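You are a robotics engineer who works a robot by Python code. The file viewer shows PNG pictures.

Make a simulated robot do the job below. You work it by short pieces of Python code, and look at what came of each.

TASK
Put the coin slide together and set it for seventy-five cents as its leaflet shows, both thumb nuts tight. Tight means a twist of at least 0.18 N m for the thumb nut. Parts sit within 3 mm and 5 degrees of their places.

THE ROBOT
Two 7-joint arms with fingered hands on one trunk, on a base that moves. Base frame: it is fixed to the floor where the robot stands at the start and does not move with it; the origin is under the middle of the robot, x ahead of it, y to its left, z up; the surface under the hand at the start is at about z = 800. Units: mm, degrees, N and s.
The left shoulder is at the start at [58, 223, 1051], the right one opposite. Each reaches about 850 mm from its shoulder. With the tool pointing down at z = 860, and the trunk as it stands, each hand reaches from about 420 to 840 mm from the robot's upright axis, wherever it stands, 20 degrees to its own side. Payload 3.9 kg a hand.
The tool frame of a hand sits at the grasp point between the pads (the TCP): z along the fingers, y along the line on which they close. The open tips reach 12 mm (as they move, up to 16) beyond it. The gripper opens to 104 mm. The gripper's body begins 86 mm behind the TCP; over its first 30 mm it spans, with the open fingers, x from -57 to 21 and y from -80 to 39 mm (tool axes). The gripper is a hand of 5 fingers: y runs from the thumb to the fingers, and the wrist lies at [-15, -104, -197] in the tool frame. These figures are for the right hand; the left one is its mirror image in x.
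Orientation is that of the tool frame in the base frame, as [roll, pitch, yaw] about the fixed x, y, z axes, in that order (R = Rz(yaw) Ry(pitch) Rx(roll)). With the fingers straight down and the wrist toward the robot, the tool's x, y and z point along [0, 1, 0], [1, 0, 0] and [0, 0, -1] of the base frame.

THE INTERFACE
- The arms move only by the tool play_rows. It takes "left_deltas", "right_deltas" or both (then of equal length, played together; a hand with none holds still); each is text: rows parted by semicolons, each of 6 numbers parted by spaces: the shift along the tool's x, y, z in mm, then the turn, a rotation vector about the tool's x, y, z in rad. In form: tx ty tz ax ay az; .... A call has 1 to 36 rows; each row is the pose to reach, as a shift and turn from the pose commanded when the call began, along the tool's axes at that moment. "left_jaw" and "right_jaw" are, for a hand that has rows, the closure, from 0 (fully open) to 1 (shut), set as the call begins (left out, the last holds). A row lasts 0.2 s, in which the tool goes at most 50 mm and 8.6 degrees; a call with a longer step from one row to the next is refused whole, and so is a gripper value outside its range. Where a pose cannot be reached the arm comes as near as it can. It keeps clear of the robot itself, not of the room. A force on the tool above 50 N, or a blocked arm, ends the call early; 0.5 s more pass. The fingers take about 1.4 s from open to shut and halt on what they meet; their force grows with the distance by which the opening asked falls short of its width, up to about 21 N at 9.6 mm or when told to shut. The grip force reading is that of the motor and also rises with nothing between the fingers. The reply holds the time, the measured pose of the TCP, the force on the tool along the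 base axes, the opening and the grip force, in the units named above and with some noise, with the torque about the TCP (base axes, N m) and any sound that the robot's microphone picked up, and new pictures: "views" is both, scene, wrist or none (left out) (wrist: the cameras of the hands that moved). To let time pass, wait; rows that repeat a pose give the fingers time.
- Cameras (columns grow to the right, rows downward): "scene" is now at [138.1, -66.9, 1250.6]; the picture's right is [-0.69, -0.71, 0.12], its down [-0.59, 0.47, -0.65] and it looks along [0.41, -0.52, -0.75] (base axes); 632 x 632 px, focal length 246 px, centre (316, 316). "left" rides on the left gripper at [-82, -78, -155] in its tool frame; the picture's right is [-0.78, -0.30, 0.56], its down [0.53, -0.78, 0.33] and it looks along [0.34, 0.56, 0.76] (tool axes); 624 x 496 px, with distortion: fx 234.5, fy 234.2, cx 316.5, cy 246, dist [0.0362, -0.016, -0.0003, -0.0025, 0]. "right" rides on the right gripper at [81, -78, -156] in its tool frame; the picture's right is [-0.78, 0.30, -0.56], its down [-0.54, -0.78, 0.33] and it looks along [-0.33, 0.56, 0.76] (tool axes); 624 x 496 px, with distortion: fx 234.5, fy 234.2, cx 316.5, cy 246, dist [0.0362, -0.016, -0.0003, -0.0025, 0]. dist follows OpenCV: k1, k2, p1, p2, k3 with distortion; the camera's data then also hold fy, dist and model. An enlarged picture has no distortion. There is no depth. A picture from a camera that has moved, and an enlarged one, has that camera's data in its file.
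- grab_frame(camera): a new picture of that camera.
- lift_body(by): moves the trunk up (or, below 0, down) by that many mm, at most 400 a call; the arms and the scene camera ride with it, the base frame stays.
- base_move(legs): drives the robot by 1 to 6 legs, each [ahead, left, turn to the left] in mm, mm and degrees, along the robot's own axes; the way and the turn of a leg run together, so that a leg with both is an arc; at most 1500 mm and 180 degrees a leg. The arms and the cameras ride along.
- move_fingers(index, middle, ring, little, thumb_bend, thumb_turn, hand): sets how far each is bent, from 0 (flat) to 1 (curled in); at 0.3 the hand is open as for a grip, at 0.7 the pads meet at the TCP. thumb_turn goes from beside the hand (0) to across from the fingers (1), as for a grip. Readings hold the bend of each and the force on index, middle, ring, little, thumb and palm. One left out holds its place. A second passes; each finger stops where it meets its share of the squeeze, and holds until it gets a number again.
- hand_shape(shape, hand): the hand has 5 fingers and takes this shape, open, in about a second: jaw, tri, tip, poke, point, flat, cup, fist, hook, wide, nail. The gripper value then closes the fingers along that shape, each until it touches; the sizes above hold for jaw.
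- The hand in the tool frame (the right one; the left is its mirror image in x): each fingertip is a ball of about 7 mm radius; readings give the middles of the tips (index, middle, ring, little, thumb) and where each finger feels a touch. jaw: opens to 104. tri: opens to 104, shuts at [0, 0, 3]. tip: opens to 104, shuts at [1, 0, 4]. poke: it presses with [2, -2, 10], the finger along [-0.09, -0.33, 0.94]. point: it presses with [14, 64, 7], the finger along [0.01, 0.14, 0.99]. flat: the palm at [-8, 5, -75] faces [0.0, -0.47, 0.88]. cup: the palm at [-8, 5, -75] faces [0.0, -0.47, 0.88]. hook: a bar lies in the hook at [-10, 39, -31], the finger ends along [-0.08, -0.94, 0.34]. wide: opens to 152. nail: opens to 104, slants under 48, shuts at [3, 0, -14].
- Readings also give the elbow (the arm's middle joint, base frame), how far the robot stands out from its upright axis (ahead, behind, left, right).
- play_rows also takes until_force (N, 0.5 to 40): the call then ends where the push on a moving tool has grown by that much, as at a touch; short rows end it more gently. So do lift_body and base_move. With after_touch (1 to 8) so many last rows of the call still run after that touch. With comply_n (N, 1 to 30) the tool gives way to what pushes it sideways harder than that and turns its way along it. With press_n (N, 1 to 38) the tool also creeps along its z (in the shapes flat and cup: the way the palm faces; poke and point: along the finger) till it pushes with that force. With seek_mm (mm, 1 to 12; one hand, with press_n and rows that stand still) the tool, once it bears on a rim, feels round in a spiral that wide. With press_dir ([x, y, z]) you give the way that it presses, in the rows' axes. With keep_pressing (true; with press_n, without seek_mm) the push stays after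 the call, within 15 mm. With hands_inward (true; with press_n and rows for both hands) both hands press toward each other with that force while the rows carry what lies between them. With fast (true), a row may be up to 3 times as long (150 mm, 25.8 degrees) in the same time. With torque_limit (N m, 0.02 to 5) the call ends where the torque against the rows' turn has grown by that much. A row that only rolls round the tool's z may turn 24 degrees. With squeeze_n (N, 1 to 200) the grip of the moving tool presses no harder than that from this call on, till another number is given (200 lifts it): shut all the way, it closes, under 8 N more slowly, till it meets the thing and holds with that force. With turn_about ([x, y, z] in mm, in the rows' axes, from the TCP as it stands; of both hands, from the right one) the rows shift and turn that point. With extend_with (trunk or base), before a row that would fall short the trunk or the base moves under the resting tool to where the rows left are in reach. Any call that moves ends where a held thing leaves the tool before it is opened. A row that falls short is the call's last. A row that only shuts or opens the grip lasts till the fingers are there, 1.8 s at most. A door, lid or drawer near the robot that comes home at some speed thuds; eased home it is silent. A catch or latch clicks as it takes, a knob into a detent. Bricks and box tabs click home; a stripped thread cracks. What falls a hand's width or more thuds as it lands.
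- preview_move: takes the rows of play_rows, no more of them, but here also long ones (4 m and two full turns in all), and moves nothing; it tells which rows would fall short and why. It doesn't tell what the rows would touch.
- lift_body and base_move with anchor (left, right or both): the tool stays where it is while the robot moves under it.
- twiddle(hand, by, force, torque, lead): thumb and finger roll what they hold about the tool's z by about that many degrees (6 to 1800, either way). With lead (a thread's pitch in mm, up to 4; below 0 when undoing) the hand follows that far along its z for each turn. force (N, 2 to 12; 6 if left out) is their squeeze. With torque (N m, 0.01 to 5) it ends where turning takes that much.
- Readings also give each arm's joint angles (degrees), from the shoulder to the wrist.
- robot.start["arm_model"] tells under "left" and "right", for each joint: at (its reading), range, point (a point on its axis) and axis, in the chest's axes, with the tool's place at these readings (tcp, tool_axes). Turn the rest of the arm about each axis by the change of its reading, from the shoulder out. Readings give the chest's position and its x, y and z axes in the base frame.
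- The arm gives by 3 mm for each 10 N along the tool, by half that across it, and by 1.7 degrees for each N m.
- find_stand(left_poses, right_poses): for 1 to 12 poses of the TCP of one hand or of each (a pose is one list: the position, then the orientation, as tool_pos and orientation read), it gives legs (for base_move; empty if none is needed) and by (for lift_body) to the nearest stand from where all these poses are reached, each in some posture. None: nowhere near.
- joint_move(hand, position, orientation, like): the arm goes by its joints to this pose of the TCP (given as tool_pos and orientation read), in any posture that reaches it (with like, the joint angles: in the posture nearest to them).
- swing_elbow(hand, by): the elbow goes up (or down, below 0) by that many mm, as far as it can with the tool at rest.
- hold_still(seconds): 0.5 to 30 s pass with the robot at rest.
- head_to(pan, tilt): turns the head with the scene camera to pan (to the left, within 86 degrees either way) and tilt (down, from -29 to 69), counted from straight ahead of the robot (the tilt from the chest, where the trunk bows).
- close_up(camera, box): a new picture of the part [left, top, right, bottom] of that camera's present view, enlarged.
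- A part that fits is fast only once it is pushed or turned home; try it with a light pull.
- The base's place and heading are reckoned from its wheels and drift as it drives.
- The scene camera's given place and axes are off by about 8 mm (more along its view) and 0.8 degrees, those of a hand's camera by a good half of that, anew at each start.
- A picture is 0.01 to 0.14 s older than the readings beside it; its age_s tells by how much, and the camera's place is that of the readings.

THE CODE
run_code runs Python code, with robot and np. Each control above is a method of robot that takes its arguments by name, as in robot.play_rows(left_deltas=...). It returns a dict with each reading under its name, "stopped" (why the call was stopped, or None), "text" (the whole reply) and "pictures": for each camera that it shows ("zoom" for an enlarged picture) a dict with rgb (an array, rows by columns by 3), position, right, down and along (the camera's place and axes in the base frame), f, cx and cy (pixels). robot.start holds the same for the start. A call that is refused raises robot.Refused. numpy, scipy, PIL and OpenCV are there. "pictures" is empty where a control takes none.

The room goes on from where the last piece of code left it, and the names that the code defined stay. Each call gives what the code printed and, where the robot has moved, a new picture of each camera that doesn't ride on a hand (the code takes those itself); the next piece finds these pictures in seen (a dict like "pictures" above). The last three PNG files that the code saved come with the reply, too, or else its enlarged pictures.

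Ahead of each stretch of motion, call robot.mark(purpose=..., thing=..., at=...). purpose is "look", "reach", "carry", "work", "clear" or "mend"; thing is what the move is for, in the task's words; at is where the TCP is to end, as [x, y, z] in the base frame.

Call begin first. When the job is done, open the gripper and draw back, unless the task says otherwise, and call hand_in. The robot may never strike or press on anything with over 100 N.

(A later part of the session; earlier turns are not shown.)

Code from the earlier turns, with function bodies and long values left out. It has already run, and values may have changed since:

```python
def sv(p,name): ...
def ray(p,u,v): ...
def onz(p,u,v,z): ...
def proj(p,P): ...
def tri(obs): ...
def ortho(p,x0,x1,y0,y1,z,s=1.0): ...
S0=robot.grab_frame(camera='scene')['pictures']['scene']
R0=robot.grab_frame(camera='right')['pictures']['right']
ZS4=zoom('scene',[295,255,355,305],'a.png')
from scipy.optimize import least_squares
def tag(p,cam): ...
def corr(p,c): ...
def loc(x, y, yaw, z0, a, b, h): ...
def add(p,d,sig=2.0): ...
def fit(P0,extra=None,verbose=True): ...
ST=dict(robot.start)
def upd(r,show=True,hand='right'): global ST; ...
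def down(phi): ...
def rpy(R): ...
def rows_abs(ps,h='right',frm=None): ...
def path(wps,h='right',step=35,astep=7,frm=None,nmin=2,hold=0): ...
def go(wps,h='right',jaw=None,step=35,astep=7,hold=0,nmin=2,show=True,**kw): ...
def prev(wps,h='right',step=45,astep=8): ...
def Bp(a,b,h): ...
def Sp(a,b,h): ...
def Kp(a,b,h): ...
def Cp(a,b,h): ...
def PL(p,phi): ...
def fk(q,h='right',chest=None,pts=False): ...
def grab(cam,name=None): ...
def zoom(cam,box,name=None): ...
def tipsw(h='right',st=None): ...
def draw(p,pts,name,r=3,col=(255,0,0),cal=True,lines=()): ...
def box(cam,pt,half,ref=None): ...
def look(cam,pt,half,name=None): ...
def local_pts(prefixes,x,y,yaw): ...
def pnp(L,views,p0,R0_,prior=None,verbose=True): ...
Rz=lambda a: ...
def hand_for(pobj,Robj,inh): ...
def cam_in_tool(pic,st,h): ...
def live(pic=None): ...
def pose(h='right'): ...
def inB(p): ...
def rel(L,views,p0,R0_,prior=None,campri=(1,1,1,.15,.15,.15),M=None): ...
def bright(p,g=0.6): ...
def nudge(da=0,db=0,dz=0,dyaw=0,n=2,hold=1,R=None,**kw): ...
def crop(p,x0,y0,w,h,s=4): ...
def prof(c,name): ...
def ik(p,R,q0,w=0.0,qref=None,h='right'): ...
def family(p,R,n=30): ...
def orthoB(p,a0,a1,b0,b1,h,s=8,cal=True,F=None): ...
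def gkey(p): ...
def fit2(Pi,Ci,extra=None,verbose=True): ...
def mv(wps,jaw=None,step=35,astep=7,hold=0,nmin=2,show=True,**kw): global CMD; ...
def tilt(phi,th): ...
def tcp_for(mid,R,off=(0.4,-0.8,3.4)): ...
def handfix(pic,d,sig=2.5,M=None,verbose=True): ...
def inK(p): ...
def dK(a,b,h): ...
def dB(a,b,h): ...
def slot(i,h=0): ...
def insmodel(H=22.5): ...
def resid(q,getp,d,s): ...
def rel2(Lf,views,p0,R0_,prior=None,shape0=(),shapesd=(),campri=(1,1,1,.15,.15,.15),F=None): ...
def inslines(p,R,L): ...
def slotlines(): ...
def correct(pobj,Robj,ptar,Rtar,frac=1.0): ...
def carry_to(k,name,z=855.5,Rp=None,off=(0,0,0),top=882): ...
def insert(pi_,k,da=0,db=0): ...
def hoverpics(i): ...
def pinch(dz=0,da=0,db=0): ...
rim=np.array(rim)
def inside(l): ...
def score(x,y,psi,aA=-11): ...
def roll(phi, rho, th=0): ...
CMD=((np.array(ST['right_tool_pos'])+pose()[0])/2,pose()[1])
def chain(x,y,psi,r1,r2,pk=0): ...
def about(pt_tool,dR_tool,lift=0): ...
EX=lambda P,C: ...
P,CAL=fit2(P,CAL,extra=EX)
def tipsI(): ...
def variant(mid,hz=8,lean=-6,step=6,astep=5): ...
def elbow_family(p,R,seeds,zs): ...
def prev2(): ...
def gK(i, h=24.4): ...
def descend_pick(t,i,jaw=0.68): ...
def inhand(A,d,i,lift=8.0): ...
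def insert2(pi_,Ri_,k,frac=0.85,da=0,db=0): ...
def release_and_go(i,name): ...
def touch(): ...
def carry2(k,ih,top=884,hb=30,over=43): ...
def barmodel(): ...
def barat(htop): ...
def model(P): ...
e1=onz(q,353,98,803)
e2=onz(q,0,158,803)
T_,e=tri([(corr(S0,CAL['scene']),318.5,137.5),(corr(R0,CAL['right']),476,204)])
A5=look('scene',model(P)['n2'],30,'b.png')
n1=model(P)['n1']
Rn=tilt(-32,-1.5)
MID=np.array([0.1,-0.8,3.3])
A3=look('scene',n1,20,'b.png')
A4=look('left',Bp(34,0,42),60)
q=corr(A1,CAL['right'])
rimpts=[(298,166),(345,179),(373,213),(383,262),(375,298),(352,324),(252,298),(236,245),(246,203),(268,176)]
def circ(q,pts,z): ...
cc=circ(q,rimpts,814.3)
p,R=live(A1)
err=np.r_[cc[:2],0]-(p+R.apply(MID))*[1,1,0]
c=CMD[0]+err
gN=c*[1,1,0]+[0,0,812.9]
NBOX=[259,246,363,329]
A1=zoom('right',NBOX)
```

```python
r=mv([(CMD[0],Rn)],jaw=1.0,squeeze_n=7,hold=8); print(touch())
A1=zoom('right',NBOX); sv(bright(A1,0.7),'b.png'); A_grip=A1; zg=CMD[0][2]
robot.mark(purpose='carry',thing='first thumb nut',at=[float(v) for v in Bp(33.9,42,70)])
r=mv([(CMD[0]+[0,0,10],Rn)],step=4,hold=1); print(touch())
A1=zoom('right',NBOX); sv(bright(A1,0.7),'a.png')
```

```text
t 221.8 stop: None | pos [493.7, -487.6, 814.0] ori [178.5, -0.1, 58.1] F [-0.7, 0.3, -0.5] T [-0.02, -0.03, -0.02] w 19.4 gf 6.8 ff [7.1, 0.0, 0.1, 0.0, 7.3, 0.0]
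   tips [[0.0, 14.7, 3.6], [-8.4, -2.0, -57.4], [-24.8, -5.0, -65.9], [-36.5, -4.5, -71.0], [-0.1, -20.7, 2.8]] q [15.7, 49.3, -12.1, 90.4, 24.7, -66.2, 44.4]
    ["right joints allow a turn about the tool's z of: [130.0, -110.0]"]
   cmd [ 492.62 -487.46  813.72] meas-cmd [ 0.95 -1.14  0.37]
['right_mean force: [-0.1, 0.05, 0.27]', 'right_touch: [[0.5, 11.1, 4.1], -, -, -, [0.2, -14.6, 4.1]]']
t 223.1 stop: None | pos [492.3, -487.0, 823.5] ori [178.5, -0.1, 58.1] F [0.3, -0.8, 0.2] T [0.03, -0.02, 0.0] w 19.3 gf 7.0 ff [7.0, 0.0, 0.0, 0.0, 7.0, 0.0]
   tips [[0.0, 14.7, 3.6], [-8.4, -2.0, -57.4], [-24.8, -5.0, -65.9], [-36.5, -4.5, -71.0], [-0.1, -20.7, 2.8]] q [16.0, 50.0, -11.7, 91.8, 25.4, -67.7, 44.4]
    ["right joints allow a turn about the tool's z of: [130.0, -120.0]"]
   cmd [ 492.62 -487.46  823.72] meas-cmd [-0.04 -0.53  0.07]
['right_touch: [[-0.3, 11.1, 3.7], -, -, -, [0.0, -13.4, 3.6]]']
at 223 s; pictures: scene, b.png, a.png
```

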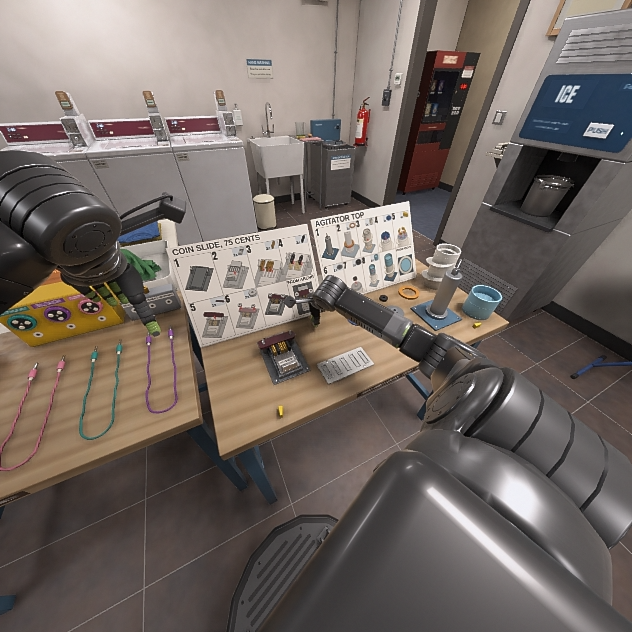

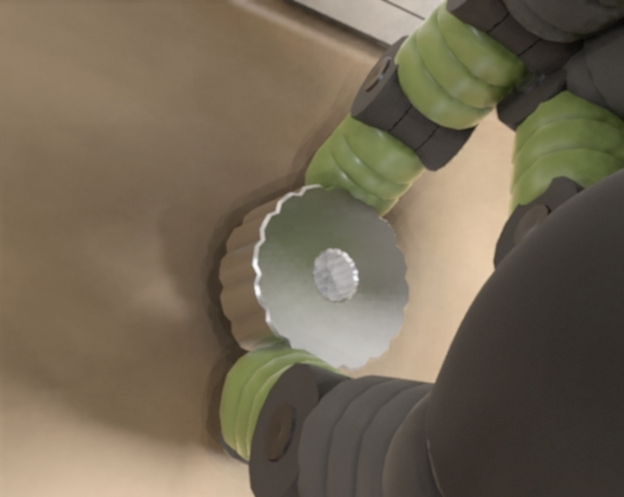

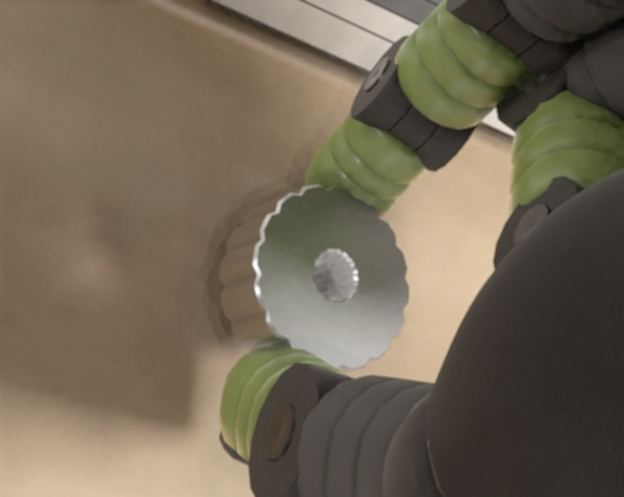

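```python
def nutmodel():
    L={'c':np.zeros(3)}; return L
q=corr(A_grip,CAL['right']); p,R=live(A_grip)
cc=circ(q,[(318,185),(362,198),(394,230),(408,285),(400,328),(378,358),(348,368),(268,322),(254,265),(262,226),(286,197)],814.3+(p[2]-zg-0.2))
top=np.r_[cc[:2],814.3+(p[2]-zg-0.2)]; print(cc,onz(q,335,275,top[2]))
ihN=(R.inv().apply(top-p),R.inv()); print(ihN[0])
NH=14.0
def nutat(side,gap,R=None):
    R=R or Rn; return Bp(P['b_ua'],side*P['b_ub'],P['b_uh']+gap+NH)-R.apply(ihN[0]),R
w=nutat(1,3.5); c,Rc=CMD
r=mv([(c+[0,0,30]+dB(-5,5,0),Rn),(c*0.6+w[0]*0.4+[0,0,42],Rn),(w[0]+dB(0,-35,14),Rn),(w[0]+[0,0,6],Rn),w],step=18,hold=2); print(touch())
def nutpics(side):
    A=zoom('right',[235,225,375,336]); sv(bright(A,0.7),'a.png')
    B=look('left',Bp(34,side*42,60),35); sv(bright(B,0.7),'b.png')
    C=look('scene',Bp(34,side*42,55),22); sv(bright(C,0.7),'c.png')
    m=model(P); l='L' if side>0 else 'R'
    for X in (A,B,C):
        q=corr(X,CAL[X['cam']]); print({k:np.round(proj(q,m[k])[0]).astype(int).tolist() for k in ('stud'+l,'bsF'+l,'bpF'+l,'pssN'+l)},'hole',proj(q,Bp(33.9,side*42,42.3)))
    return A,B,C
A1,A4,A3=nutpics(1)
```

```text
[ 492.98 -489.04   12.98] [ 492.93 -489.21  814.57]
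[ 0.24 -0.67 -0.39]
t 226.6 stop: None | pos [515.9, -298.1, 875.4] ori [178.5, -0.1, 58.1] F [0.7, 0.6, -0.3] T [-0.02, 0.04, 0.01] w 19.3 gf 7.4 ff [7.0, 0.0, 0.0, 0.0, 7.0, 0.1]
   tips [[0.0, 14.7, 3.6], [-8.4, -2.0, -57.4], [-24.8, -5.0, -65.9], [-36.5, -4.5, -71.0], [-0.1, -20.7, 2.8]] q [30.9, 34.0, -27.4, 105.1, 11.0, -94.2, 57.3]
    ["right joints allow a turn about the tool's z of: [160.0, -220.0]"]
   cmd [ 513.57 -297.67  877.47] meas-cmd [ 1.26 -0.71 -1.65]
['right_mean force: [0.2, -0.34, -0.3]', 'right_touch: [[-0.1, 10.5, 3.5], -, -, -, [-0.4, -13.8, 3.2]]']
{'studL': [305, 318], 'bsFL': [199, 198], 'bpFL': [171, 160], 'pssNL': [249, 580]} hole [[265.39 332.89]]
{'studL': [309, 252], 'bsFL': [123, 157], 'bpFL': [46, 134], 'pssNL': [518, 574]} hole [[291.25 286.37]]
{'studL': [315, 313], 'bsFL': [273, 352], 'bpFL': [226, 344], 'pssNL': [472, 555]} hole [[325.97 363.37]]
at 227 s; pictures: scene, a.png, b.png, c.png
```

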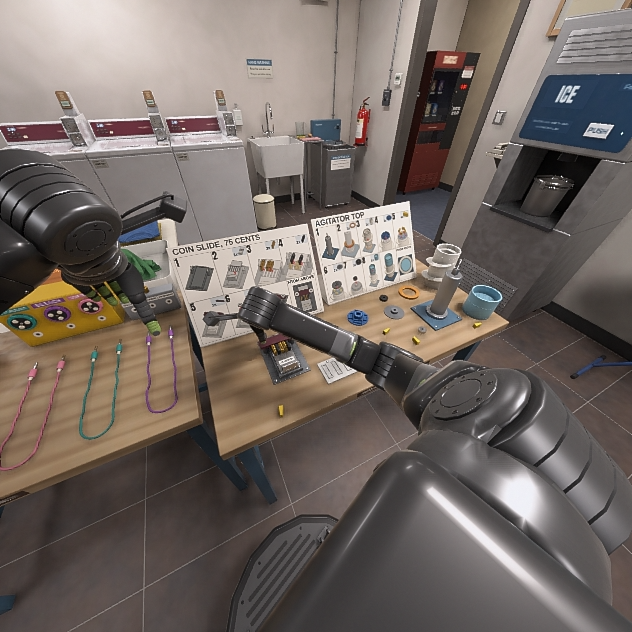

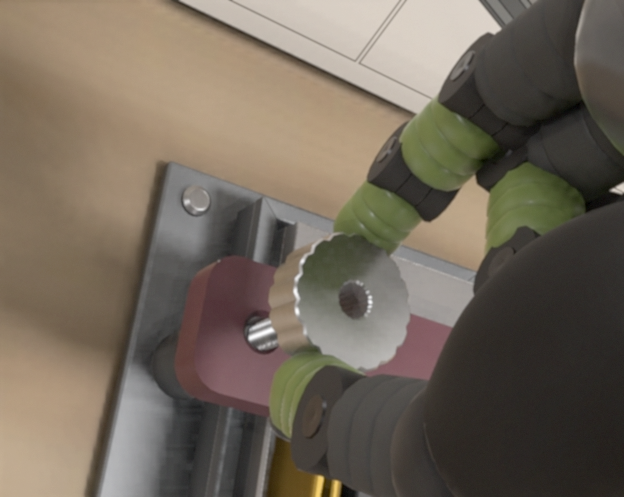

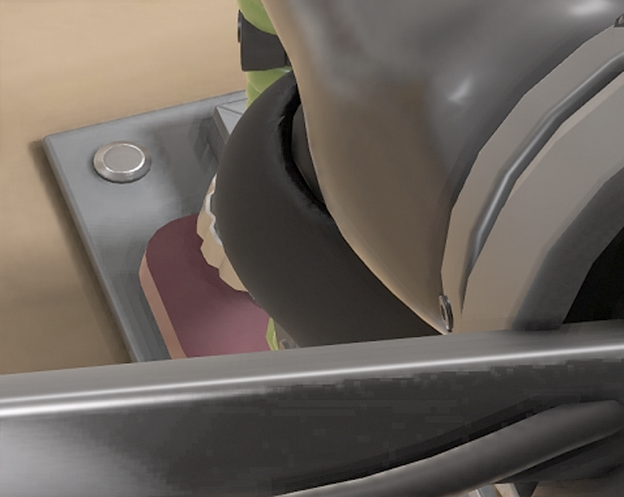

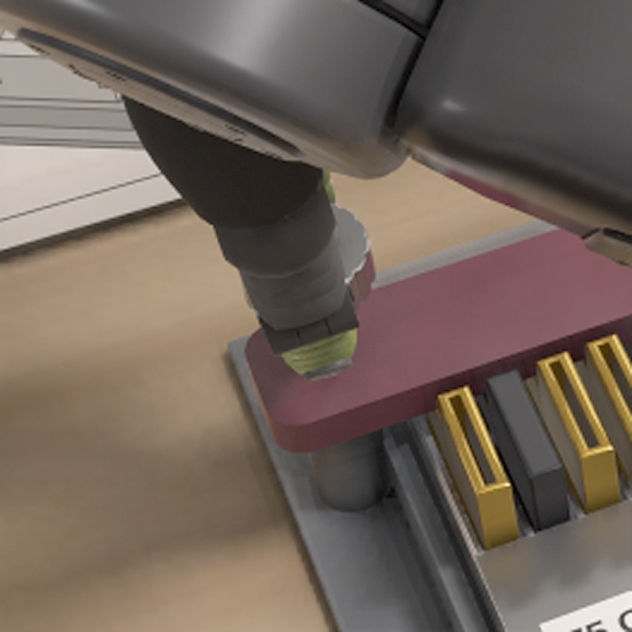

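```python
def ring(c,r,n=72):
    t=np.linspace(0,2*np.pi,n+1); return np.array(c)+np.c_[r*np.cos(t),r*np.sin(t),0*t]
def nutfit(views,p0,zsd=0.8):
    m=model(P); m['holeL_']=Bp(33.9,42,42.3); m['holeR_']=Bp(33.9,-42,42.3)
    qs=[corr(v[0],CAL[v[0]['cam']]) for v in views]
    def res(x):
        c=p0+x[:3]; r=list(x[:3]/[3,3,zsd])
        for i,(q,v) in enumerate(zip(qs,views)):
            cc=x[3+6*i:9+6*i]; q=corr(q,cc); r+=list(cc/np.array([1,1,1,.15,.15,.15]))
            r+=resid(q,lambda k:m[k],v[1],2)
            for k,pts in v[2].items():
                if k=='c': r+=list((proj(q,c)[0]-pts)/1.5); continue
                z=c[2]-(0 if k=='top' else 9.3)
                for u in pts:
                    w=onz(q,u[0],u[1],z); r.append((np.linalg.norm(w[:2]-c[:2])-12.85)/0.4)
        return np.array(r)
    s=least_squares(res,np.zeros(3+6*len(views)),loss='soft_l1',f_scale=2)
    sd=np.sqrt(np.diag(np.linalg.pinv(s.jac.T@s.jac)))
    c=p0+s.x[:3]; print('nut top in base',inB(c),'sd',sd[:3],'rms',np.sqrt(np.mean(s.fun**2)).round(2))
    return c,[corr(q,s.x[3+6*i:9+6*i]) for i,q in enumerate(qs)]
p,R=live(A1); p0=p+R.apply(ihN[0]); p0[2]=(p0[2]+CMD[0][2]+0.4)/2; print(inB(p0))
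vR=(A1,dict(bsFL=(196,200),bpFL=(168,161),holeL_=(262,333)),dict(c=(355,299),top=[(338,234),(385,250),(409,300),(395,350),(295,292),(305,255)],bot=[(270,298),(280,268)]))
vL=(A4,dict(bsFL=(122,160),bpFL=(44,137)),dict(bot=[(196,226),(204,255),(222,280)],top=[(205,203)]))
vS=(A3,dict(bpFL=(229,345)),dict(top=[(370,247),(355,217),(355,272)]))
for vs in ([vR],[vR,vL],[vR,vL,vS]): cN,qs=nutfit(vs,p0)
for q,n in zip(qs,'abc'):
    draw(bright(q),[cN,cN-[0,0,14],model(P)['studL']],n+'.png',cal=False,r=2,lines=[ring(cN,12.85),ring(cN-[0,0,9.3],12.85)])
```

```text
[34.37 41.13 75.  ]
nut top in base [34.7  40.67 74.94] sd [0.38 0.62 0.74] rms 0.33
nut top in base [34.39 41.73 75.78] sd [0.36 0.43 0.73] rms 0.49
nut top in base [34.29 42.   76.33] sd [0.37 0.4  0.69] rms 0.52
at 227 s; pictures: a.png, b.png, c.png
```

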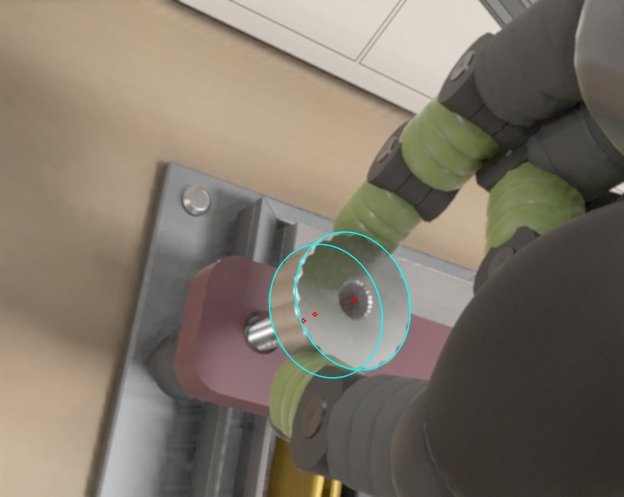

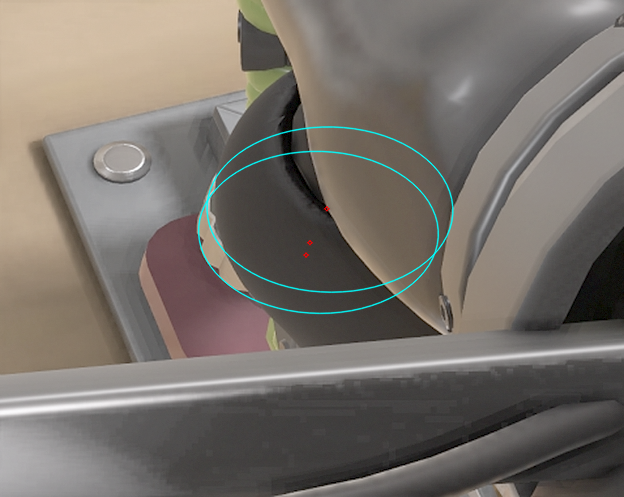

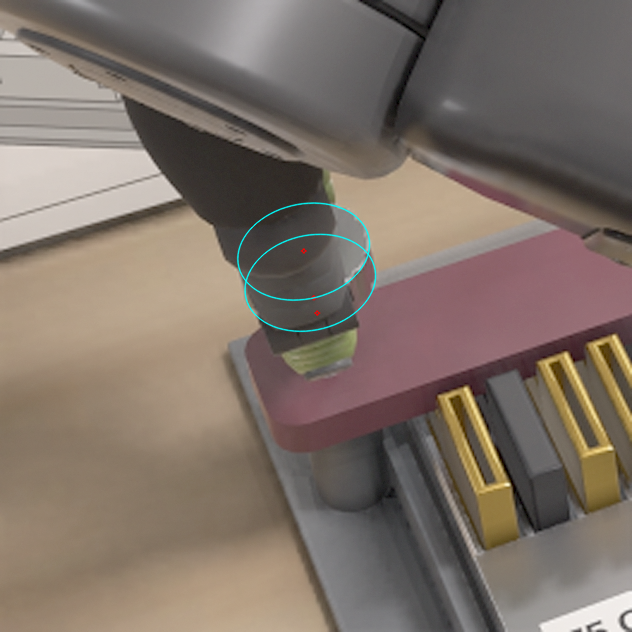

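```python
c,Rc=CMD; d=dB(-0.3,0.1,0); h0=inB(cN)[2]; z_ref=c[2]
r=mv([(c+d+[0,0,-1.5],Rc),(c+d+[0,0,-16],Rc)],step=1.0,until_force=2.5); print(touch(),'down',c[2]-CMD[0][2],'nut top',h0-(c[2]-CMD[0][2]))
A1,A4,A3=nutpics(1)
```

```text
t 230.5 stop: None | pos [512.3, -297.2, 861.7] ori [178.5, -0.1, 58.1] F [-0.2, -1.4, -0.2] T [-0.02, -0.01, -0.01] w 19.1 gf 7.1 ff [7.7, 0.1, 0.0, 0.1, 6.2, 0.0]
   tips [[0.0, 15.6, 3.4], [-8.4, -2.0, -57.4], [-24.8, -5.0, -65.9], [-36.5, -4.5, -71.0], [0.6, -19.1, 2.7]] q [29.3, 33.8, -27.8, 104.3, 9.9, -92.1, 57.9]
    ["right joints allow a turn about the tool's z of: [40.0, -220.0]"]
   cmd [ 513.32 -297.48  861.47] meas-cmd [-0.38 -0.15  0.14]
['right_touch: [[0.6, 11.5, 3.3], -, -, -, [0.4, -13.5, 2.8]]'] down 16.0 nut top 60.326701300678224
{'studL': [348, 301], 'bsFL': [228, 179], 'bpFL': [199, 140], 'pssNL': [287, 577]} hole [[304.15 317.7 ]]
{'studL': [311, 252], 'bsFL': [125, 157], 'bpFL': [48, 135], 'pssNL': [521, 575]} hole [[293.46 286.97]]
{'studL': [315, 313], 'bsFL': [273, 352], 'bpFL': [226, 344], 'pssNL': [472, 556]} hole [[326.1  363.64]]
at 231 s; pictures: scene, a.png, b.png, c.png
```

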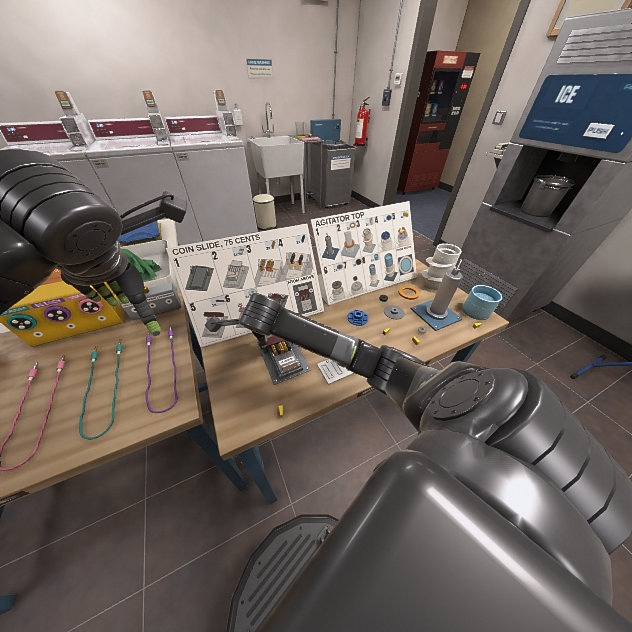

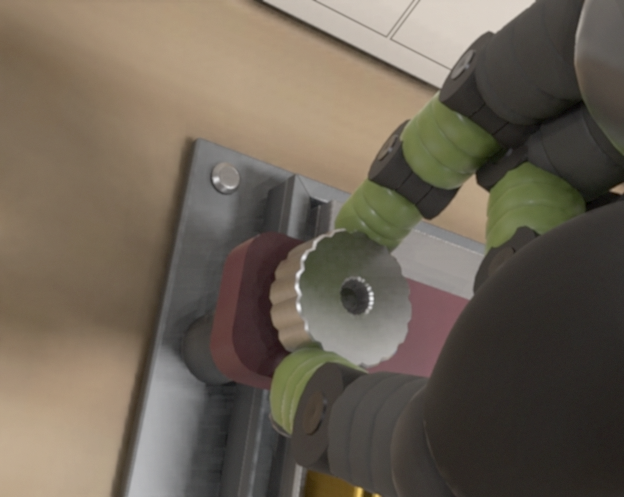

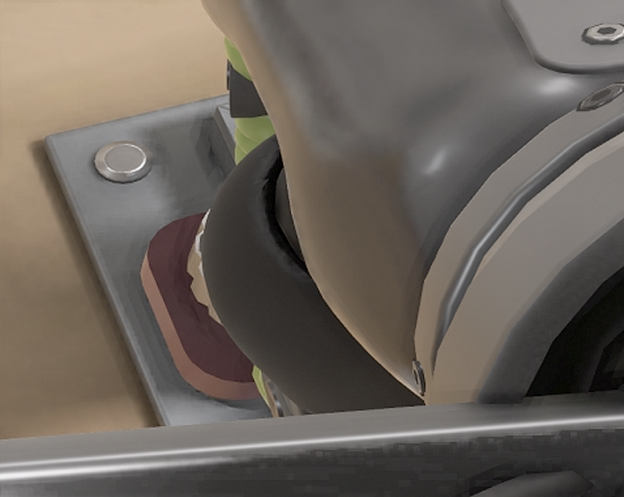

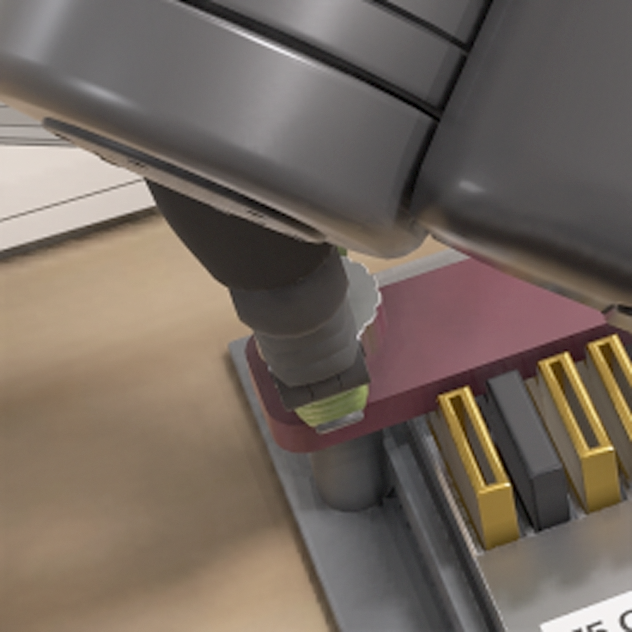

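```python
import inspect
print(CMD[0], CMD[1].as_euler('xyz',degrees=True))
print({k:(v if k!='text' else None) for k,v in ST.items() if k not in('pictures',)} if isinstance(ST,dict) else ST)
nutpics(1)
```

```text
[ 513.32 -297.48  861.47] [178.5   0.   58. ]
{'stopped': None, 'text': None, 'time_s': 230.5, 'left_tool_pos': [497.5, -82.4, 1118.8], 'left_orientation': [-179.9, -0.1, 90.0], 'left_wrist_force': [1.3, 0.0, 0.0], 'left_ft_torque': [0.01, 0.02, -0.01], 'left_gripper_width': 103.7, 'left_gripper_force': 0.1, 'left_shape': 'jaw', 'left_bend': [0.3, 0.3, 0.3, 0.3, 0.3, 0.97], 'left_finger forces': [0.0, 0.0, 0.1, 0.1, 0.0, 0.1], 'left_fingertips': [[-6.4, 58.2, 3.6], [10.7, 59.3, 3.9], [28.8, 60.1, 0.4], [42.8, 57.4, -19.3], [-0.1, -58.5, 1.8]], 'left_joint angles': [93.9, 2.3, -71.3, 86.3, 53.6, -101.9, 74.2], 'left_elbow': [343.0, 218.3, 1218.7], 'right_tool_pos': [512.3, -297.2, 861.7], 'right_orientation': [178.5, -0.1, 58.1], 'right_wrist_force': [-0.2, -1.4, -0.2], 'right_ft_torque': [-0.02, -0.01, -0.01], 'right_gripper_width': 19.1, 'right_gripper_force': 7.1, 'right_shape': 'tip', 'right_bend': [0.62, 1.0, 1.0, 1.0, 0.62, 1.0], 'right_finger forces': [7.7, 0.1, 0.0, 0.1, 6.2, 0.0], 'right_fingertips': [[0.0, 15.6, 3.4], [-8.4, -2.0, -57.4], [-24.8, -5.0, -65.9], [-36.5, -4.5, -71.0], [0.6, -19.1, 2.7]], 'right_joint angles': [29.3, 33.8, -27.8, 104.3, 9.9, -92.1, 57.9], 'right_elbow': [162.0, -395.9, 960.8], 'trunk travel left (down, up)': [-314.0, 77.0], 'robot x, y, heading': [-0.2, -1.8, -0.1], 'stands out': [574.0, 359.0, 284.0, 477.0], 'chest position': [-22.0, -0.9, 1199.0], 'chest axes': [[0.9997, 0.0, -0.0252], [0.0, 1.0, 0.0016], [0.0252, -0.0016, 0.9997]], 'head pan, tilt': [-44.7, 42.1], 'arm_model': {'left': {'at': [116.33, -2.74, -59.26, 77.96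, 61.09, -114.22, 68.81], 'range': [[-66.0, 170.0], [-23.0, 147.0], [-147.0, 147.0], [2.0, 144.0], [-164.0, 164.0], [-115.0, 115.0], [-172.0, 172.0]], 'point': [[39.2, 155.8, 0.2], [39.2, 225.3, 0.0], [127.1, 220.6, 43.7], [327.0, 192.7, 154.3], [338.7, 113.2, 211.9], [324.0, -61.3, 319.7], [363.9, -61.4, 281.9]], 'axis': [[-0.0004, -1.0, 0.0021], [-0.4443, 0.002, 0.8959], [-0.8948, 0.0472, -0.4439], [0.3598, -0.5123, -0.7798], [0.0717, 0.8485, -0.5243], [-0.6405, -0.3638, -0.6763], [-0.7268, 0.0024, 0.6869]], 'slides': [False, False, False, False, False, False, False], 'tcp': [459.9, -76.9, 142.7], 'tool_axes': [[0.0, 1.0, -0.0035], [0.986, 0.0006, 0.167], [0.167, -0.0035, -0.9859]]}, 'right': {'at': [46.54, 125.25, -10.08, 130.19, 113.34, -61.17, 30.89], 'range': [[-66.0, 170.0], [-23.0, 147.0], [-147.0, 147.0], [2.0, 144.0], [-164.0, 164.0], [-115.0, 115.0], [-172.0, 172.0]], 'point': [[39.0, -151.3, 0.8], [39.0, -220.8, 1.0], [-2.2, -301.0, 40.1], [-82.8, -490.0, 143.8], [4.8, -460.2, 178.6], [183.0, -367.7, 222.7], [223.0, -367.9, 184.9]], 'axis': [[-0.0004, -1.0, 0.0021], [-0.6873, -0.0013, -0.7264], [-0.4195, -0.8157, 0.3984], [-0.4635, 0.5698, 0.6786], [0.8669, 0.45, 0.2143], [0.3519, -0.8571, 0.3762], [0.7273, -0.0027, -0.6864]], 'slides': [False, False, False, False, False, False, False], 'tcp': [319.1, -353.4, 45.7], 'tool_axes': [[0.0006, 1.0, -0.0033], [0.9858, 0.0, 0.1678], [0.1678, -0.0033, -0.9858]]}}, "right joints allow a turn about the tool's z of": [40.0, -220.0], 'right_touch': [[0.6, 11.5, 3.3], None, None, None, [0.4, -13.5, 2.8]], 'stopped in row 6 (right hand)': "the force on the tool changed by as much as was asked; the commanded pose now lies on the row's line, as far along as the tool got", 'left_mean force': [-0.44, -0.13, 0.05], 'right_mean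 force': [0.2, -0.34, -0.3], 'stopped in row 11 (right hand)': "the force on the tool changed by as much as was asked; the commanded pose now lies on the row's line, as far along as the tool got", 'stopped in row 5 (right hand)': 'the held thing left the tool; the commanded pose is now the measured one', 'stopped in row 10 (right hand)': "the force on the tool changed by as much as was asked; the commanded pose now lies on the row's line, as far along as the tool got", 'stopped in row 9 (right hand)': "the force on the tool changed by as much as was asked; the commanded pose now lies on the row's line, as far along as the tool got", 'stopped in row 13 (right hand)': "the force on the tool changed by as much as was asked; the commanded pose now lies on the row's line, as far along as the tool got", 'stopped in row 12 (right hand)': "the force on the tool changed by as much as was asked; the commanded pose now lies on the row's line, as far along as the tool got", 'stopped in row 14 (right hand)': "the force on the tool changed by as much as was asked; the commanded pose now lies on the row's line, as far along as the tool got"}
{'studL': [348, 301], 'bsFL': [228, 179], 'bpFL': [199, 140], 'pssNL': [287, 577]} hole [[304.15 317.7 ]]
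{'studL': [311, 252], 'bsFL': [125, 157], 'bpFL': [48, 135], 'pssNL': [521, 575]} hole [[293.46 286.97]]
{'studL': [315, 313], 'bsFL': [273, 352], 'bpFL': [226, 344], 'pssNL': [472, 556]} hole [[326.1  363.64]]
at 231 s; pictures: a.png, b.png, c.png
```

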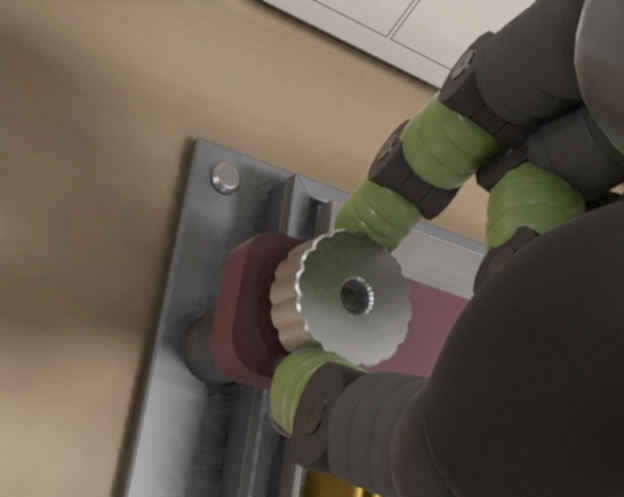

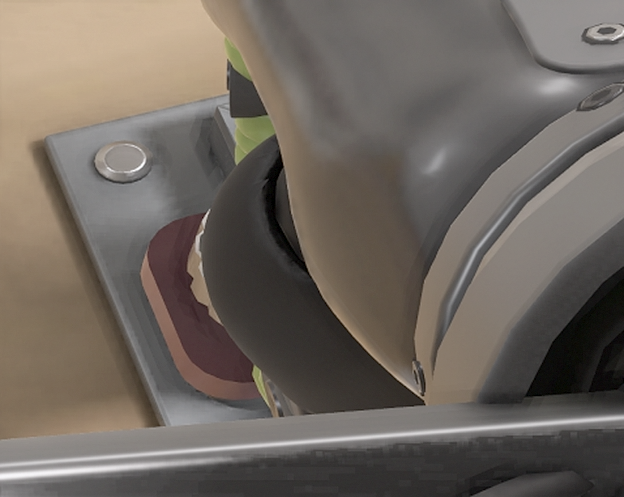

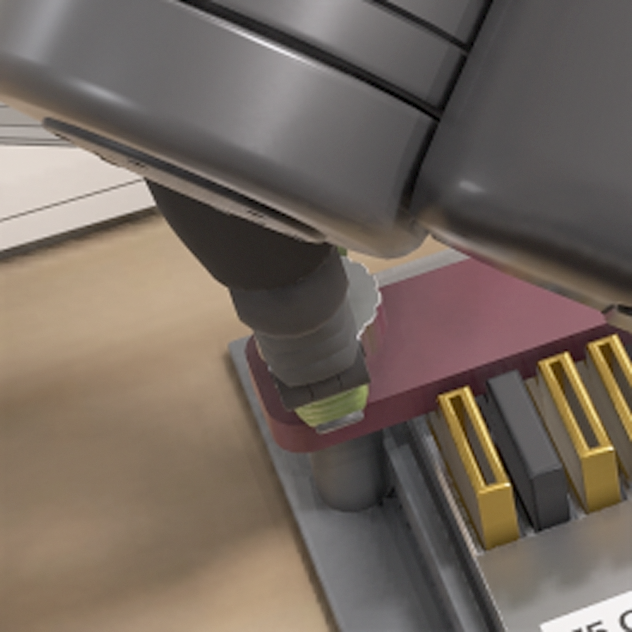

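```python
robot.mark(purpose="work", thing="left thumb nut", at=[513.3,-297.5,857.5])
p=CMD[0].copy()
r=mv([(p+np.array([0,0,-4.5]),CMD[1])], step=1.0, until_force=2.5)
print(r['text'][:900] if isinstance(r,dict) else r)
print(CMD[0])
```

```text
t 231.9 stop: stopped in row 5 (right hand): the force on the tool changed by as much as was asked; the commanded pose now lies on the row's line, as far along as the tool got | pos [512.4, -297.2, 860.4] ori [178.6, -0.1, 58.1] F [-1.0, -0.5, 2.2] T [-0.03, 0.02, 0.05] w 19.0 gf 7.1 ff [6.8, 0.0, 0.0, 0.0, 7.2, 0.0]
   tips [[0.0, 15.6, 3.4], [-8.4, -2.0, -57.4], [-24.8, -5.0, -65.9], [-36.5, -4.5, -71.0], [0.6, -19.1, 2.7]] q [29.2, 33.7, -27.8, 104.0, 9.9, -91.8, 57.9]
    ["right joints allow a turn about the tool's z of: [40.0, -220.0]", "stopped in row 5 (right hand): the force on the tool changed by as much as was asked; the commanded pose now lies on the row's line, as far along as the tool got"]
   cmd [ 513.32 -297.48  860.98] meas-cmd [-0.29 -0.64 -0.  ]
time_s: 231.9
left_tool_pos: [497.3, -82.2, 1118.8]
left_orientation: [-179.9, -0.1, 90.0]
left_wrist_force: [-0.8, 0.2, 1.1]
left_ft_torque: [0.0, 0.02, -0.01]
left_gripper_width: 103.7
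left_gripper_force: 0.1
left_shape: jaw
left_bend: [0.3, 0.3, 0.3, 0.3, 0.3, 0.97]
left_finger forces: [0.0, 0.0, 0.0, 0.0, 0.1, 0.0]
left_fingertips: [[-6.4, 58.2, 3.6], [10.7, 59.3, 3.9], [28.8, 60.1, 0.4], [42.8, 57.4, -19.3], [-0.1, -58.5, 1.8]]
left_joint angles: [93.8, 2.3, -71.3, 86.2, 53.6, -101.8, 74.2]
left_elbow: [342.1, 217.0, 1216.9]
right_tool_pos: [512.4, -297.2, 860.4]
right_orientation: [178.6, -0.1, 58.1]
right_wrist_force: [-1.0, -0.5, 2.2]
right_ft_torque: [-0.03, 0.02, 0.05]
right_gripper_width: 19.0
right_gripper_force: 7.1
right_shape: tip
right_bend: [0.62, 1.0, 1.0, 1.0, 0.62, 1.0]
right_finger forces: [6.8, 0.0, 0.0, 0.0, 7.2, 0.0]
right_fingertips: [[0.0, 15.6, 3.4], [-8.4, -2.
[ 513.32 -297.48  860.98]
at 232 s; pictures: scene
```

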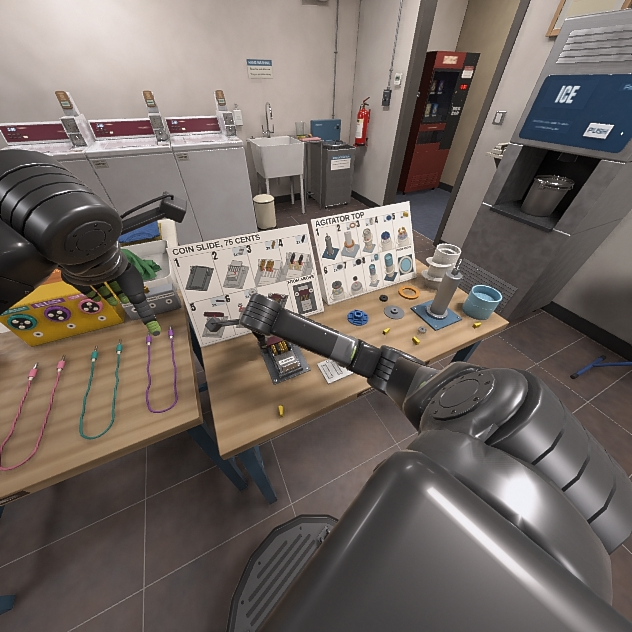

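```python
robot.mark(purpose="work", thing="left thumb nut", at=[513.3,-297.5,857.5])
r=robot.twiddle(hand='right', by=1440, force=8, torque=0.27, lead=1.0)
upd(r)
print([l for l in r['text'].split('\n') if not l.startswith('left_')])
nutpics(1)
```

```text
t 326.8 stop: None | pos [519.4, -282.2, 857.1] ori [177.9, 0.8, 78.8] F [0.0, -0.9, -0.8] T [-0.02, 0.01, 0.04] w 46.2 gf 0.0 ff [0.0, 0.0, 0.0, 0.0, 0.1, 0.0]
   tips [[-0.2, 29.8, 3.9], [-7.8, -4.0, -47.1], [-25.1, -7.5, -56.8], [-35.9, -8.5, -62.4], [0.3, -32.4, 3.3]] q [21.4, 19.6, -8.4, 104.5, 8.1, -84.5, 21.7]
    ['fingers rolled: 1336.0', 'strokes: 32']
['time_s: 326.8', 'right_tool_pos: [519.4, -282.2, 857.1]', 'right_orientation: [177.9, 0.8, 78.8]', 'right_wrist_force: [0.0, -0.9, -0.8]', 'right_mean force: [-0.06, 0.55, -0.01]', 'right_ft_torque: [-0.02, 0.01, 0.04]', 'right_gripper_width: 46.2', 'right_gripper_force: 0.0', 'right_shape: tip', 'right_bend: [0.52, 0.93, 0.95, 0.96, 0.53, 1.0]', 'right_finger forces: [0.0, 0.0, 0.0, 0.0, 0.1, 0.0]', 'right_fingertips: [[-0.2, 29.8, 3.9], [-7.8, -4.0, -47.1], [-25.1, -7.5, -56.8], [-35.9, -8.5, -62.4], [0.3, -32.4, 3.3]]', 'right_joint angles: [21.4, 19.6, -8.4, 104.5, 8.1, -84.5, 21.7]', 'right_elbow: [141.5, -328.5, 917.6]', 'trunk travel left (down, up): [-313.0, 78.0]', 'robot x, y, heading: [-0.2, -1.8, -0.1]', 'stands out: [574.0, 359.0, 284.0, 397.0]', 'chest position: [-22.2, -1.2, 1199.1]', 'chest axes: [[0.9997, 0.0, -0.0248], [0.0, 1.0, 0.0013], [0.0248, -0.0013, 0.9997]]', 'head pan, tilt: [-44.7, 42.1]', 'fingers rolled: 1336.0', 'strokes: 32']
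{'studL': [421, 342], 'bsFL': [330, 234], 'bpFL': [315, 191], 'pssNL': [282, 615]} hole [[372.3  356.32]]
{'studL': [311, 251], 'bsFL': [125, 157], 'bpFL': [47, 134], 'pssNL': [520, 574]} hole [[293.04 286.17]]
{'studL': [316, 313], 'bsFL': [274, 353], 'bpFL': [227, 345], 'pssNL': [473, 556]} hole [[327.24 363.78]]
at 327 s; pictures: scene, a.png, b.png, c.png
```

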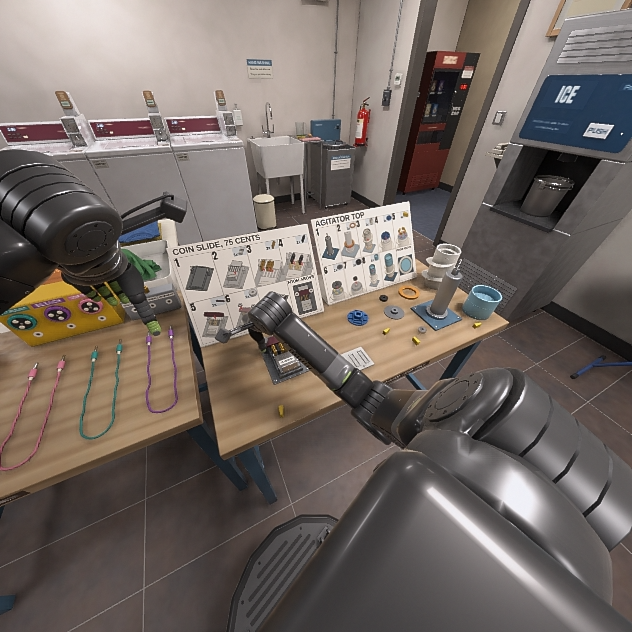

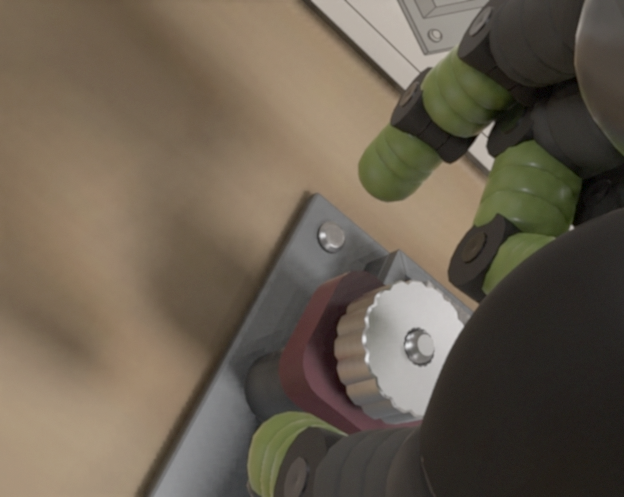

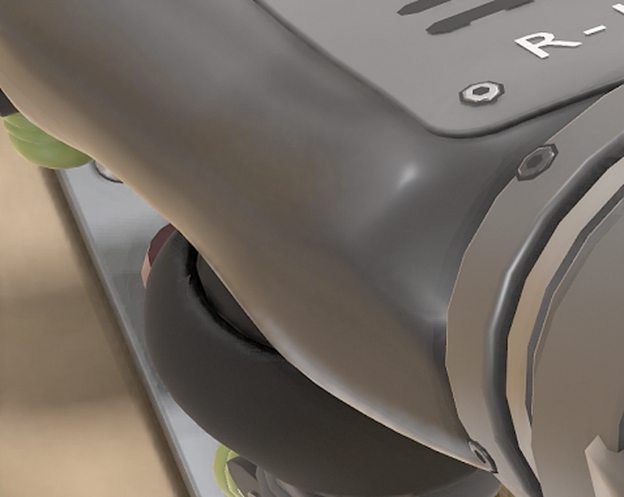

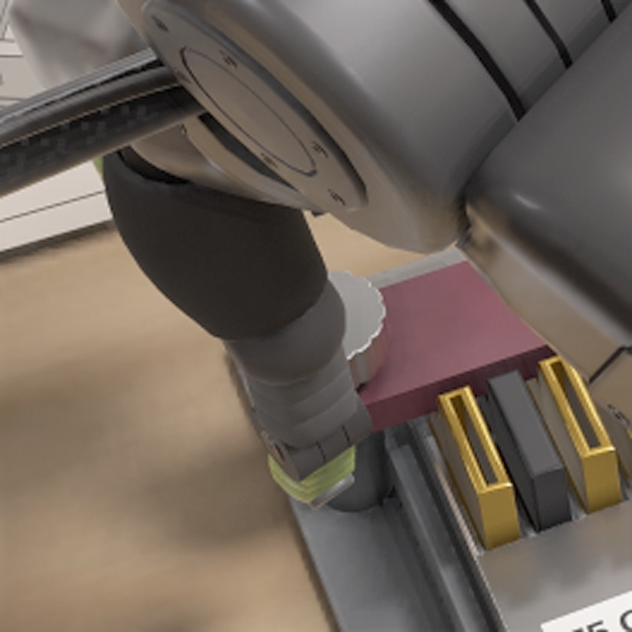

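```python
print(r['text'])
print(P)
sL=Bp(33.9,42,58.1); print(sL, Bp(33.9,-42,58.1))
q1=look('right',Bp(33.9,42,52),22,'a.png')
q2=look('scene',Bp(33.9,42,52),22,'b.png')
print(q1.keys() if isinstance(q1,dict) else type(q1))
```

```text
time_s: 326.8
left_tool_pos: [497.4, -82.3, 1118.8]
left_orientation: [-179.9, -0.1, 90.0]
left_wrist_force: [0.1, 0.5, 0.3]
left_mean force: [0.06, 0.16, 0.13]
left_ft_torque: [0.0, 0.0, 0.03]
left_gripper_width: 103.7
left_gripper_force: 0.1
left_shape: jaw
left_bend: [0.3, 0.3, 0.3, 0.3, 0.3, 0.97]
left_finger forces: [0.1, 0.0, 0.0, 0.1, 0.0, 0.0]
left_fingertips: [[-6.4, 58.2, 3.6], [10.7, 59.3, 3.9], [28.8, 60.1, 0.4], [42.8, 57.4, -19.3], [-0.1, -58.5, 1.8]]
left_joint angles: [93.8, 2.3, -71.3, 86.2, 53.6, -101.8, 74.2]
left_elbow: [342.1, 217.0, 1216.9]
right_tool_pos: [519.4, -282.2, 857.1]
right_orientation: [177.9, 0.8, 78.8]
right_wrist_force: [0.0, -0.9, -0.8]
right_mean force: [-0.06, 0.55, -0.01]
right_ft_torque: [-0.02, 0.01, 0.04]
right_gripper_width: 46.2
right_gripper_force: 0.0
right_shape: tip
right_bend: [0.52, 0.93, 0.95, 0.96, 0.53, 1.0]
right_finger forces: [0.0, 0.0, 0.0, 0.0, 0.1, 0.0]
right_fingertips: [[-0.2, 29.8, 3.9], [-7.8, -4.0, -47.1], [-25.1, -7.5, -56.8], [-35.9, -8.5, -62.4], [0.3, -32.4, 3.3]]
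right_joint angles: [21.4, 19.6, -8.4, 104.5, 8.1, -84.5, 21.7]
right_elbow: [141.5, -328.5, 917.6]
trunk travel left (down, up): [-313.0, 78.0]
robot x, y, heading: [-0.2, -1.8, -0.1]
stands out: [574.0, 359.0, 284.0, 397.0]
chest position: [-22.2, -1.2, 1199.1]
chest axes: [[0.9997, 0.0, -0.0248], [0.0, 1.0, 0.0013], [0.0248, -0.0013, 0.9997]]
head pan, tilt: [-44.7, 42.1]
fingers rolled: 1336.0
strokes: 32
{'z0': np.float64(802.2407038280385), 'bx': np.float64(467.29302579054547), 'by': np.float64(-325.62134254652915), 'byaw': np.float64(-19.233460610656884), 'b_L': np.float64(83.52201403162273), 'b_W': np.float64(55.45101762714093), 'b_h': np.float64(2.2361142981750497), 'b_sa': np.float64(75.06026279545499), 'b_sb': np.float64(46.98714375210222), 'b_sh': np.float64(4.350353535318237), 'b_ua': np.float64(33.8708060723377), 'b_ub': np.float64(42.01178942595148), 'b_uh': np.float64(58.10744781954002), 'b_rL': np.float64(76.29596558659381), 'b_rW': np.float64(34.62635051812148), 'b_rh': np.float64(16.26934038555447), 'sx': np.float64(462.9114880879227), 'sy': np.float64(-167.8548191362902), 'syaw': np.float64(-40.84973356089729), 's_L': np.float64(69.96767339577319), 's_W': np.float64(28.23701403859315), 's_h': np.float64(9.267899870771064), 's_f': np.float64(31.658880702777545), 's_n': np.float64(-11.415168048573952), 's_lf': np.float64(-32.87570051470924), 's_ln': np.float64(-46.93230229931588), 's_lw': np.float64(22.134940075276425), 's_hf': np.float64(-61.879287842989356), 's_hn': np.float64(-69.12139702824122), 's_hw': np.float64(21.2327976799182), 's_hh': np.float64(28.35978203003458), 'rx': np.float64(312.4363981599951), 'ry': np.float64(-436.04516732612854), 'ryaw': np.float64(-19.140170394201757), 'r_L': np.float64(35.69426060009695), 'r_W': np.float64(75.9388961165565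), 'r_h': np.float64(3.7486098337021385), 'r_p': np.float64(30.08149827699912), 'i_n': np.float64(-19.653451125543825), 'i_f': np.float64(7.767912670952467), 'i_t': np.float64(20.16357169862315), 'i_w': np.float64(3.2418836741486965), 'i_h': np.float64(26.318501974971667), 'i_th': np.float64(17.390936206534743), 'cx': np.float64(444.86967628367665), 'cy': np.float64(-461.94679101746925), 'cyaw': np.float64(-10.851707324180222), 'c_h': np.float64(8.640552796635705), 'n1x': np.float64(492.20333732482715), 'n1y': np.float64(-487.03121086174895), 'n2x': np.float64(221.8311167369813), 'n2y': np.float64(-717.0968089303576), 'n_h': np.float64(12.640747920422642), 'pa': np.float64(-0.2808577981510529), 'pb': np.float64(-0.18081132772918185), 'ph': np.float64(15.484976429840795), 'pyaw': np.float64(-0.22895279606255048), 'k_L': np.float64(23.808010242798233), 'k_w': np.float64(7.3260108000396595), 'k_h': np.float64(8.31472422937656), 'k_a': np.float64(0.27670321335187764)}
[ 513.14 -297.13  860.34] [ 485.47 -376.44  860.34]
dict_keys(['position', 'right', 'down', 'along', 'f', 'cx', 'cy', 'age_s', 'rgb', 'cam'])
at 327 s; pictures: a.png, b.png
```

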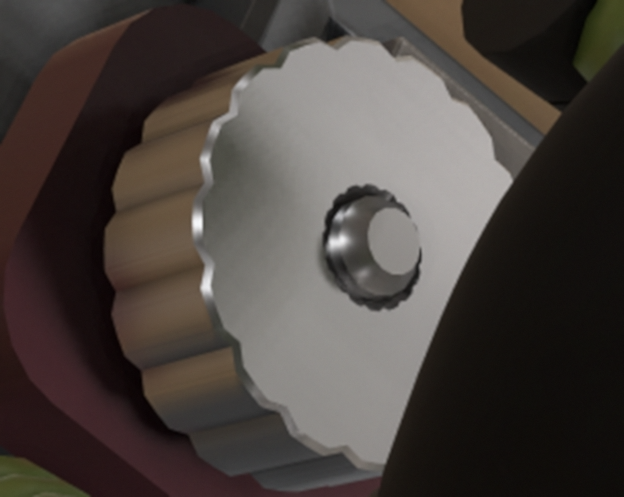

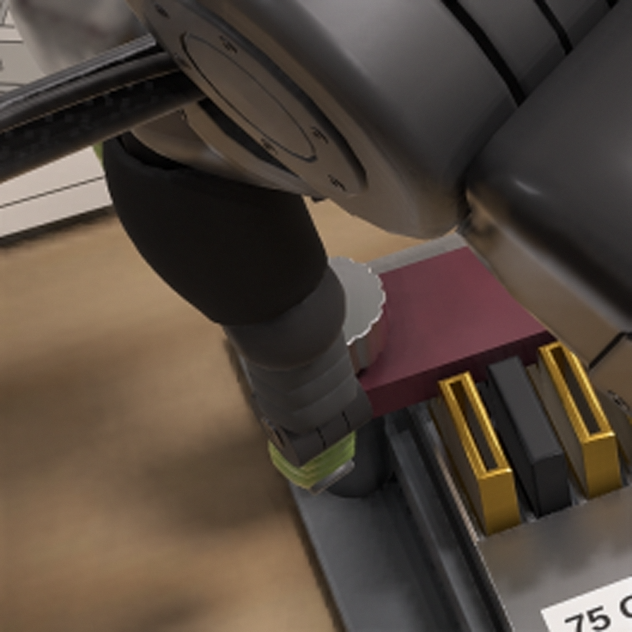

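```python
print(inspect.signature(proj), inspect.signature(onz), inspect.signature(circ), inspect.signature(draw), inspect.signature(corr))
print(proj(q1,np.array([Bp(33.9,42,h) for h in (58.1,57,56.3,55,47,42.3)])))
# stud top
st=onz(q1,np.array([[394,241]]),860.34) if True else None
print(st)
rim=np.array([[319,39],[366,40],[414,57],[462,98],[497,145],[203,163],[194,222],[203,290],[235,348],[280,415],[326,455],[212,118],[238,80],[275,53]],float)
for z in (860,859.5,859,858.5,858,857.5):
    print(z,circ(q1,rim,z))
```

```text
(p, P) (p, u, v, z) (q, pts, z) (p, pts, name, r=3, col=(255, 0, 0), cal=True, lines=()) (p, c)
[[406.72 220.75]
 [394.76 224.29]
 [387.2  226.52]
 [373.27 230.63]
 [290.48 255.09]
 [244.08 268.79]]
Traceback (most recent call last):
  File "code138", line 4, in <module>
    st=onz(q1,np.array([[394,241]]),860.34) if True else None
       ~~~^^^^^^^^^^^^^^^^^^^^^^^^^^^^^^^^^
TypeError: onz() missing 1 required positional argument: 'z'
at 327 s; pictures: none, as the robot has not moved
```

```python
rim=np.array([[319,39],[366,40],[414,57],[462,98],[497,145],[203,163],[194,222],[203,290],[235,348],[280,415],[326,455],[212,118],[238,80],[275,53]],float)
for z in (860,859.5,859,858.5,858,857.5):
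    print(z,circ(q1,rim,z))
print(onz(q1,394,241,860.34), onz(q1,373,248,858.4))
print(live(q1)); print(ST['right_tool_pos'],ST['right_orientation'])
print(ihN)
```

```text
860 [ 511.14 -294.86   12.05]
859.5 [ 511.33 -295.24   12.1 ]
859 [ 511.53 -295.61   12.14]
858.5 [ 511.73 -295.98   12.18]
858 [ 511.92 -296.35   12.22]
857.5 [ 512.12 -296.72   12.26]
[ 511.73 -296.36  860.34] [ 511.68 -296.37  858.4 ]
(array([ 518.15, -282.66,  857.89]), Rotation.from_matrix(array([[ 0.2 ,  0.98,  0.04],
                            [ 0.98, -0.2 , -0.02],
                            [-0.01,  0.04, -1.  ]])))
[519.4, -282.2, 857.1] [177.9, 0.8, 78.8]
(array([ 0.24, -0.67, -0.39]), Rotation.from_matrix(array([[ 0.53,  0.85,  0.  ],
                            [ 0.85, -0.53,  0.03],
                            [ 0.02, -0.01, -1.  ]])))
at 327 s; pictures: none, as the robot has not moved
```

```python
from scipy.spatial.transform import Rotation as Rot
L=[live() for i in range(10)]
pm=np.mean([l[0] for l in L],0); Rm=Rot.concatenate([l[1] for l in L]).mean()
print(pm, np.std([l[0] for l in L],0), Rm.as_euler('xyz',degrees=True))
# nut top centre in the tool frame, from the hand camera (independent of pose noise)
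pl,Rl=live(q1)
c=np.array([511.7,-296.3,858.4])
ih=Rl.inv().apply(c-pl); print(ih)
print(pm+Rm.apply(ih))
print(tilt(-11,-1.5).as_euler('xyz',degrees=True))
```

```text
[ 518.15 -282.66  857.89] [0. 0. 0.] [177.73   0.83  78.65]
[-14.65  -3.62  -0.45]
[ 511.7 -296.3  858.4]
[178.5   0.   79. ]
at 327 s; pictures: none, as the robot has not moved
```

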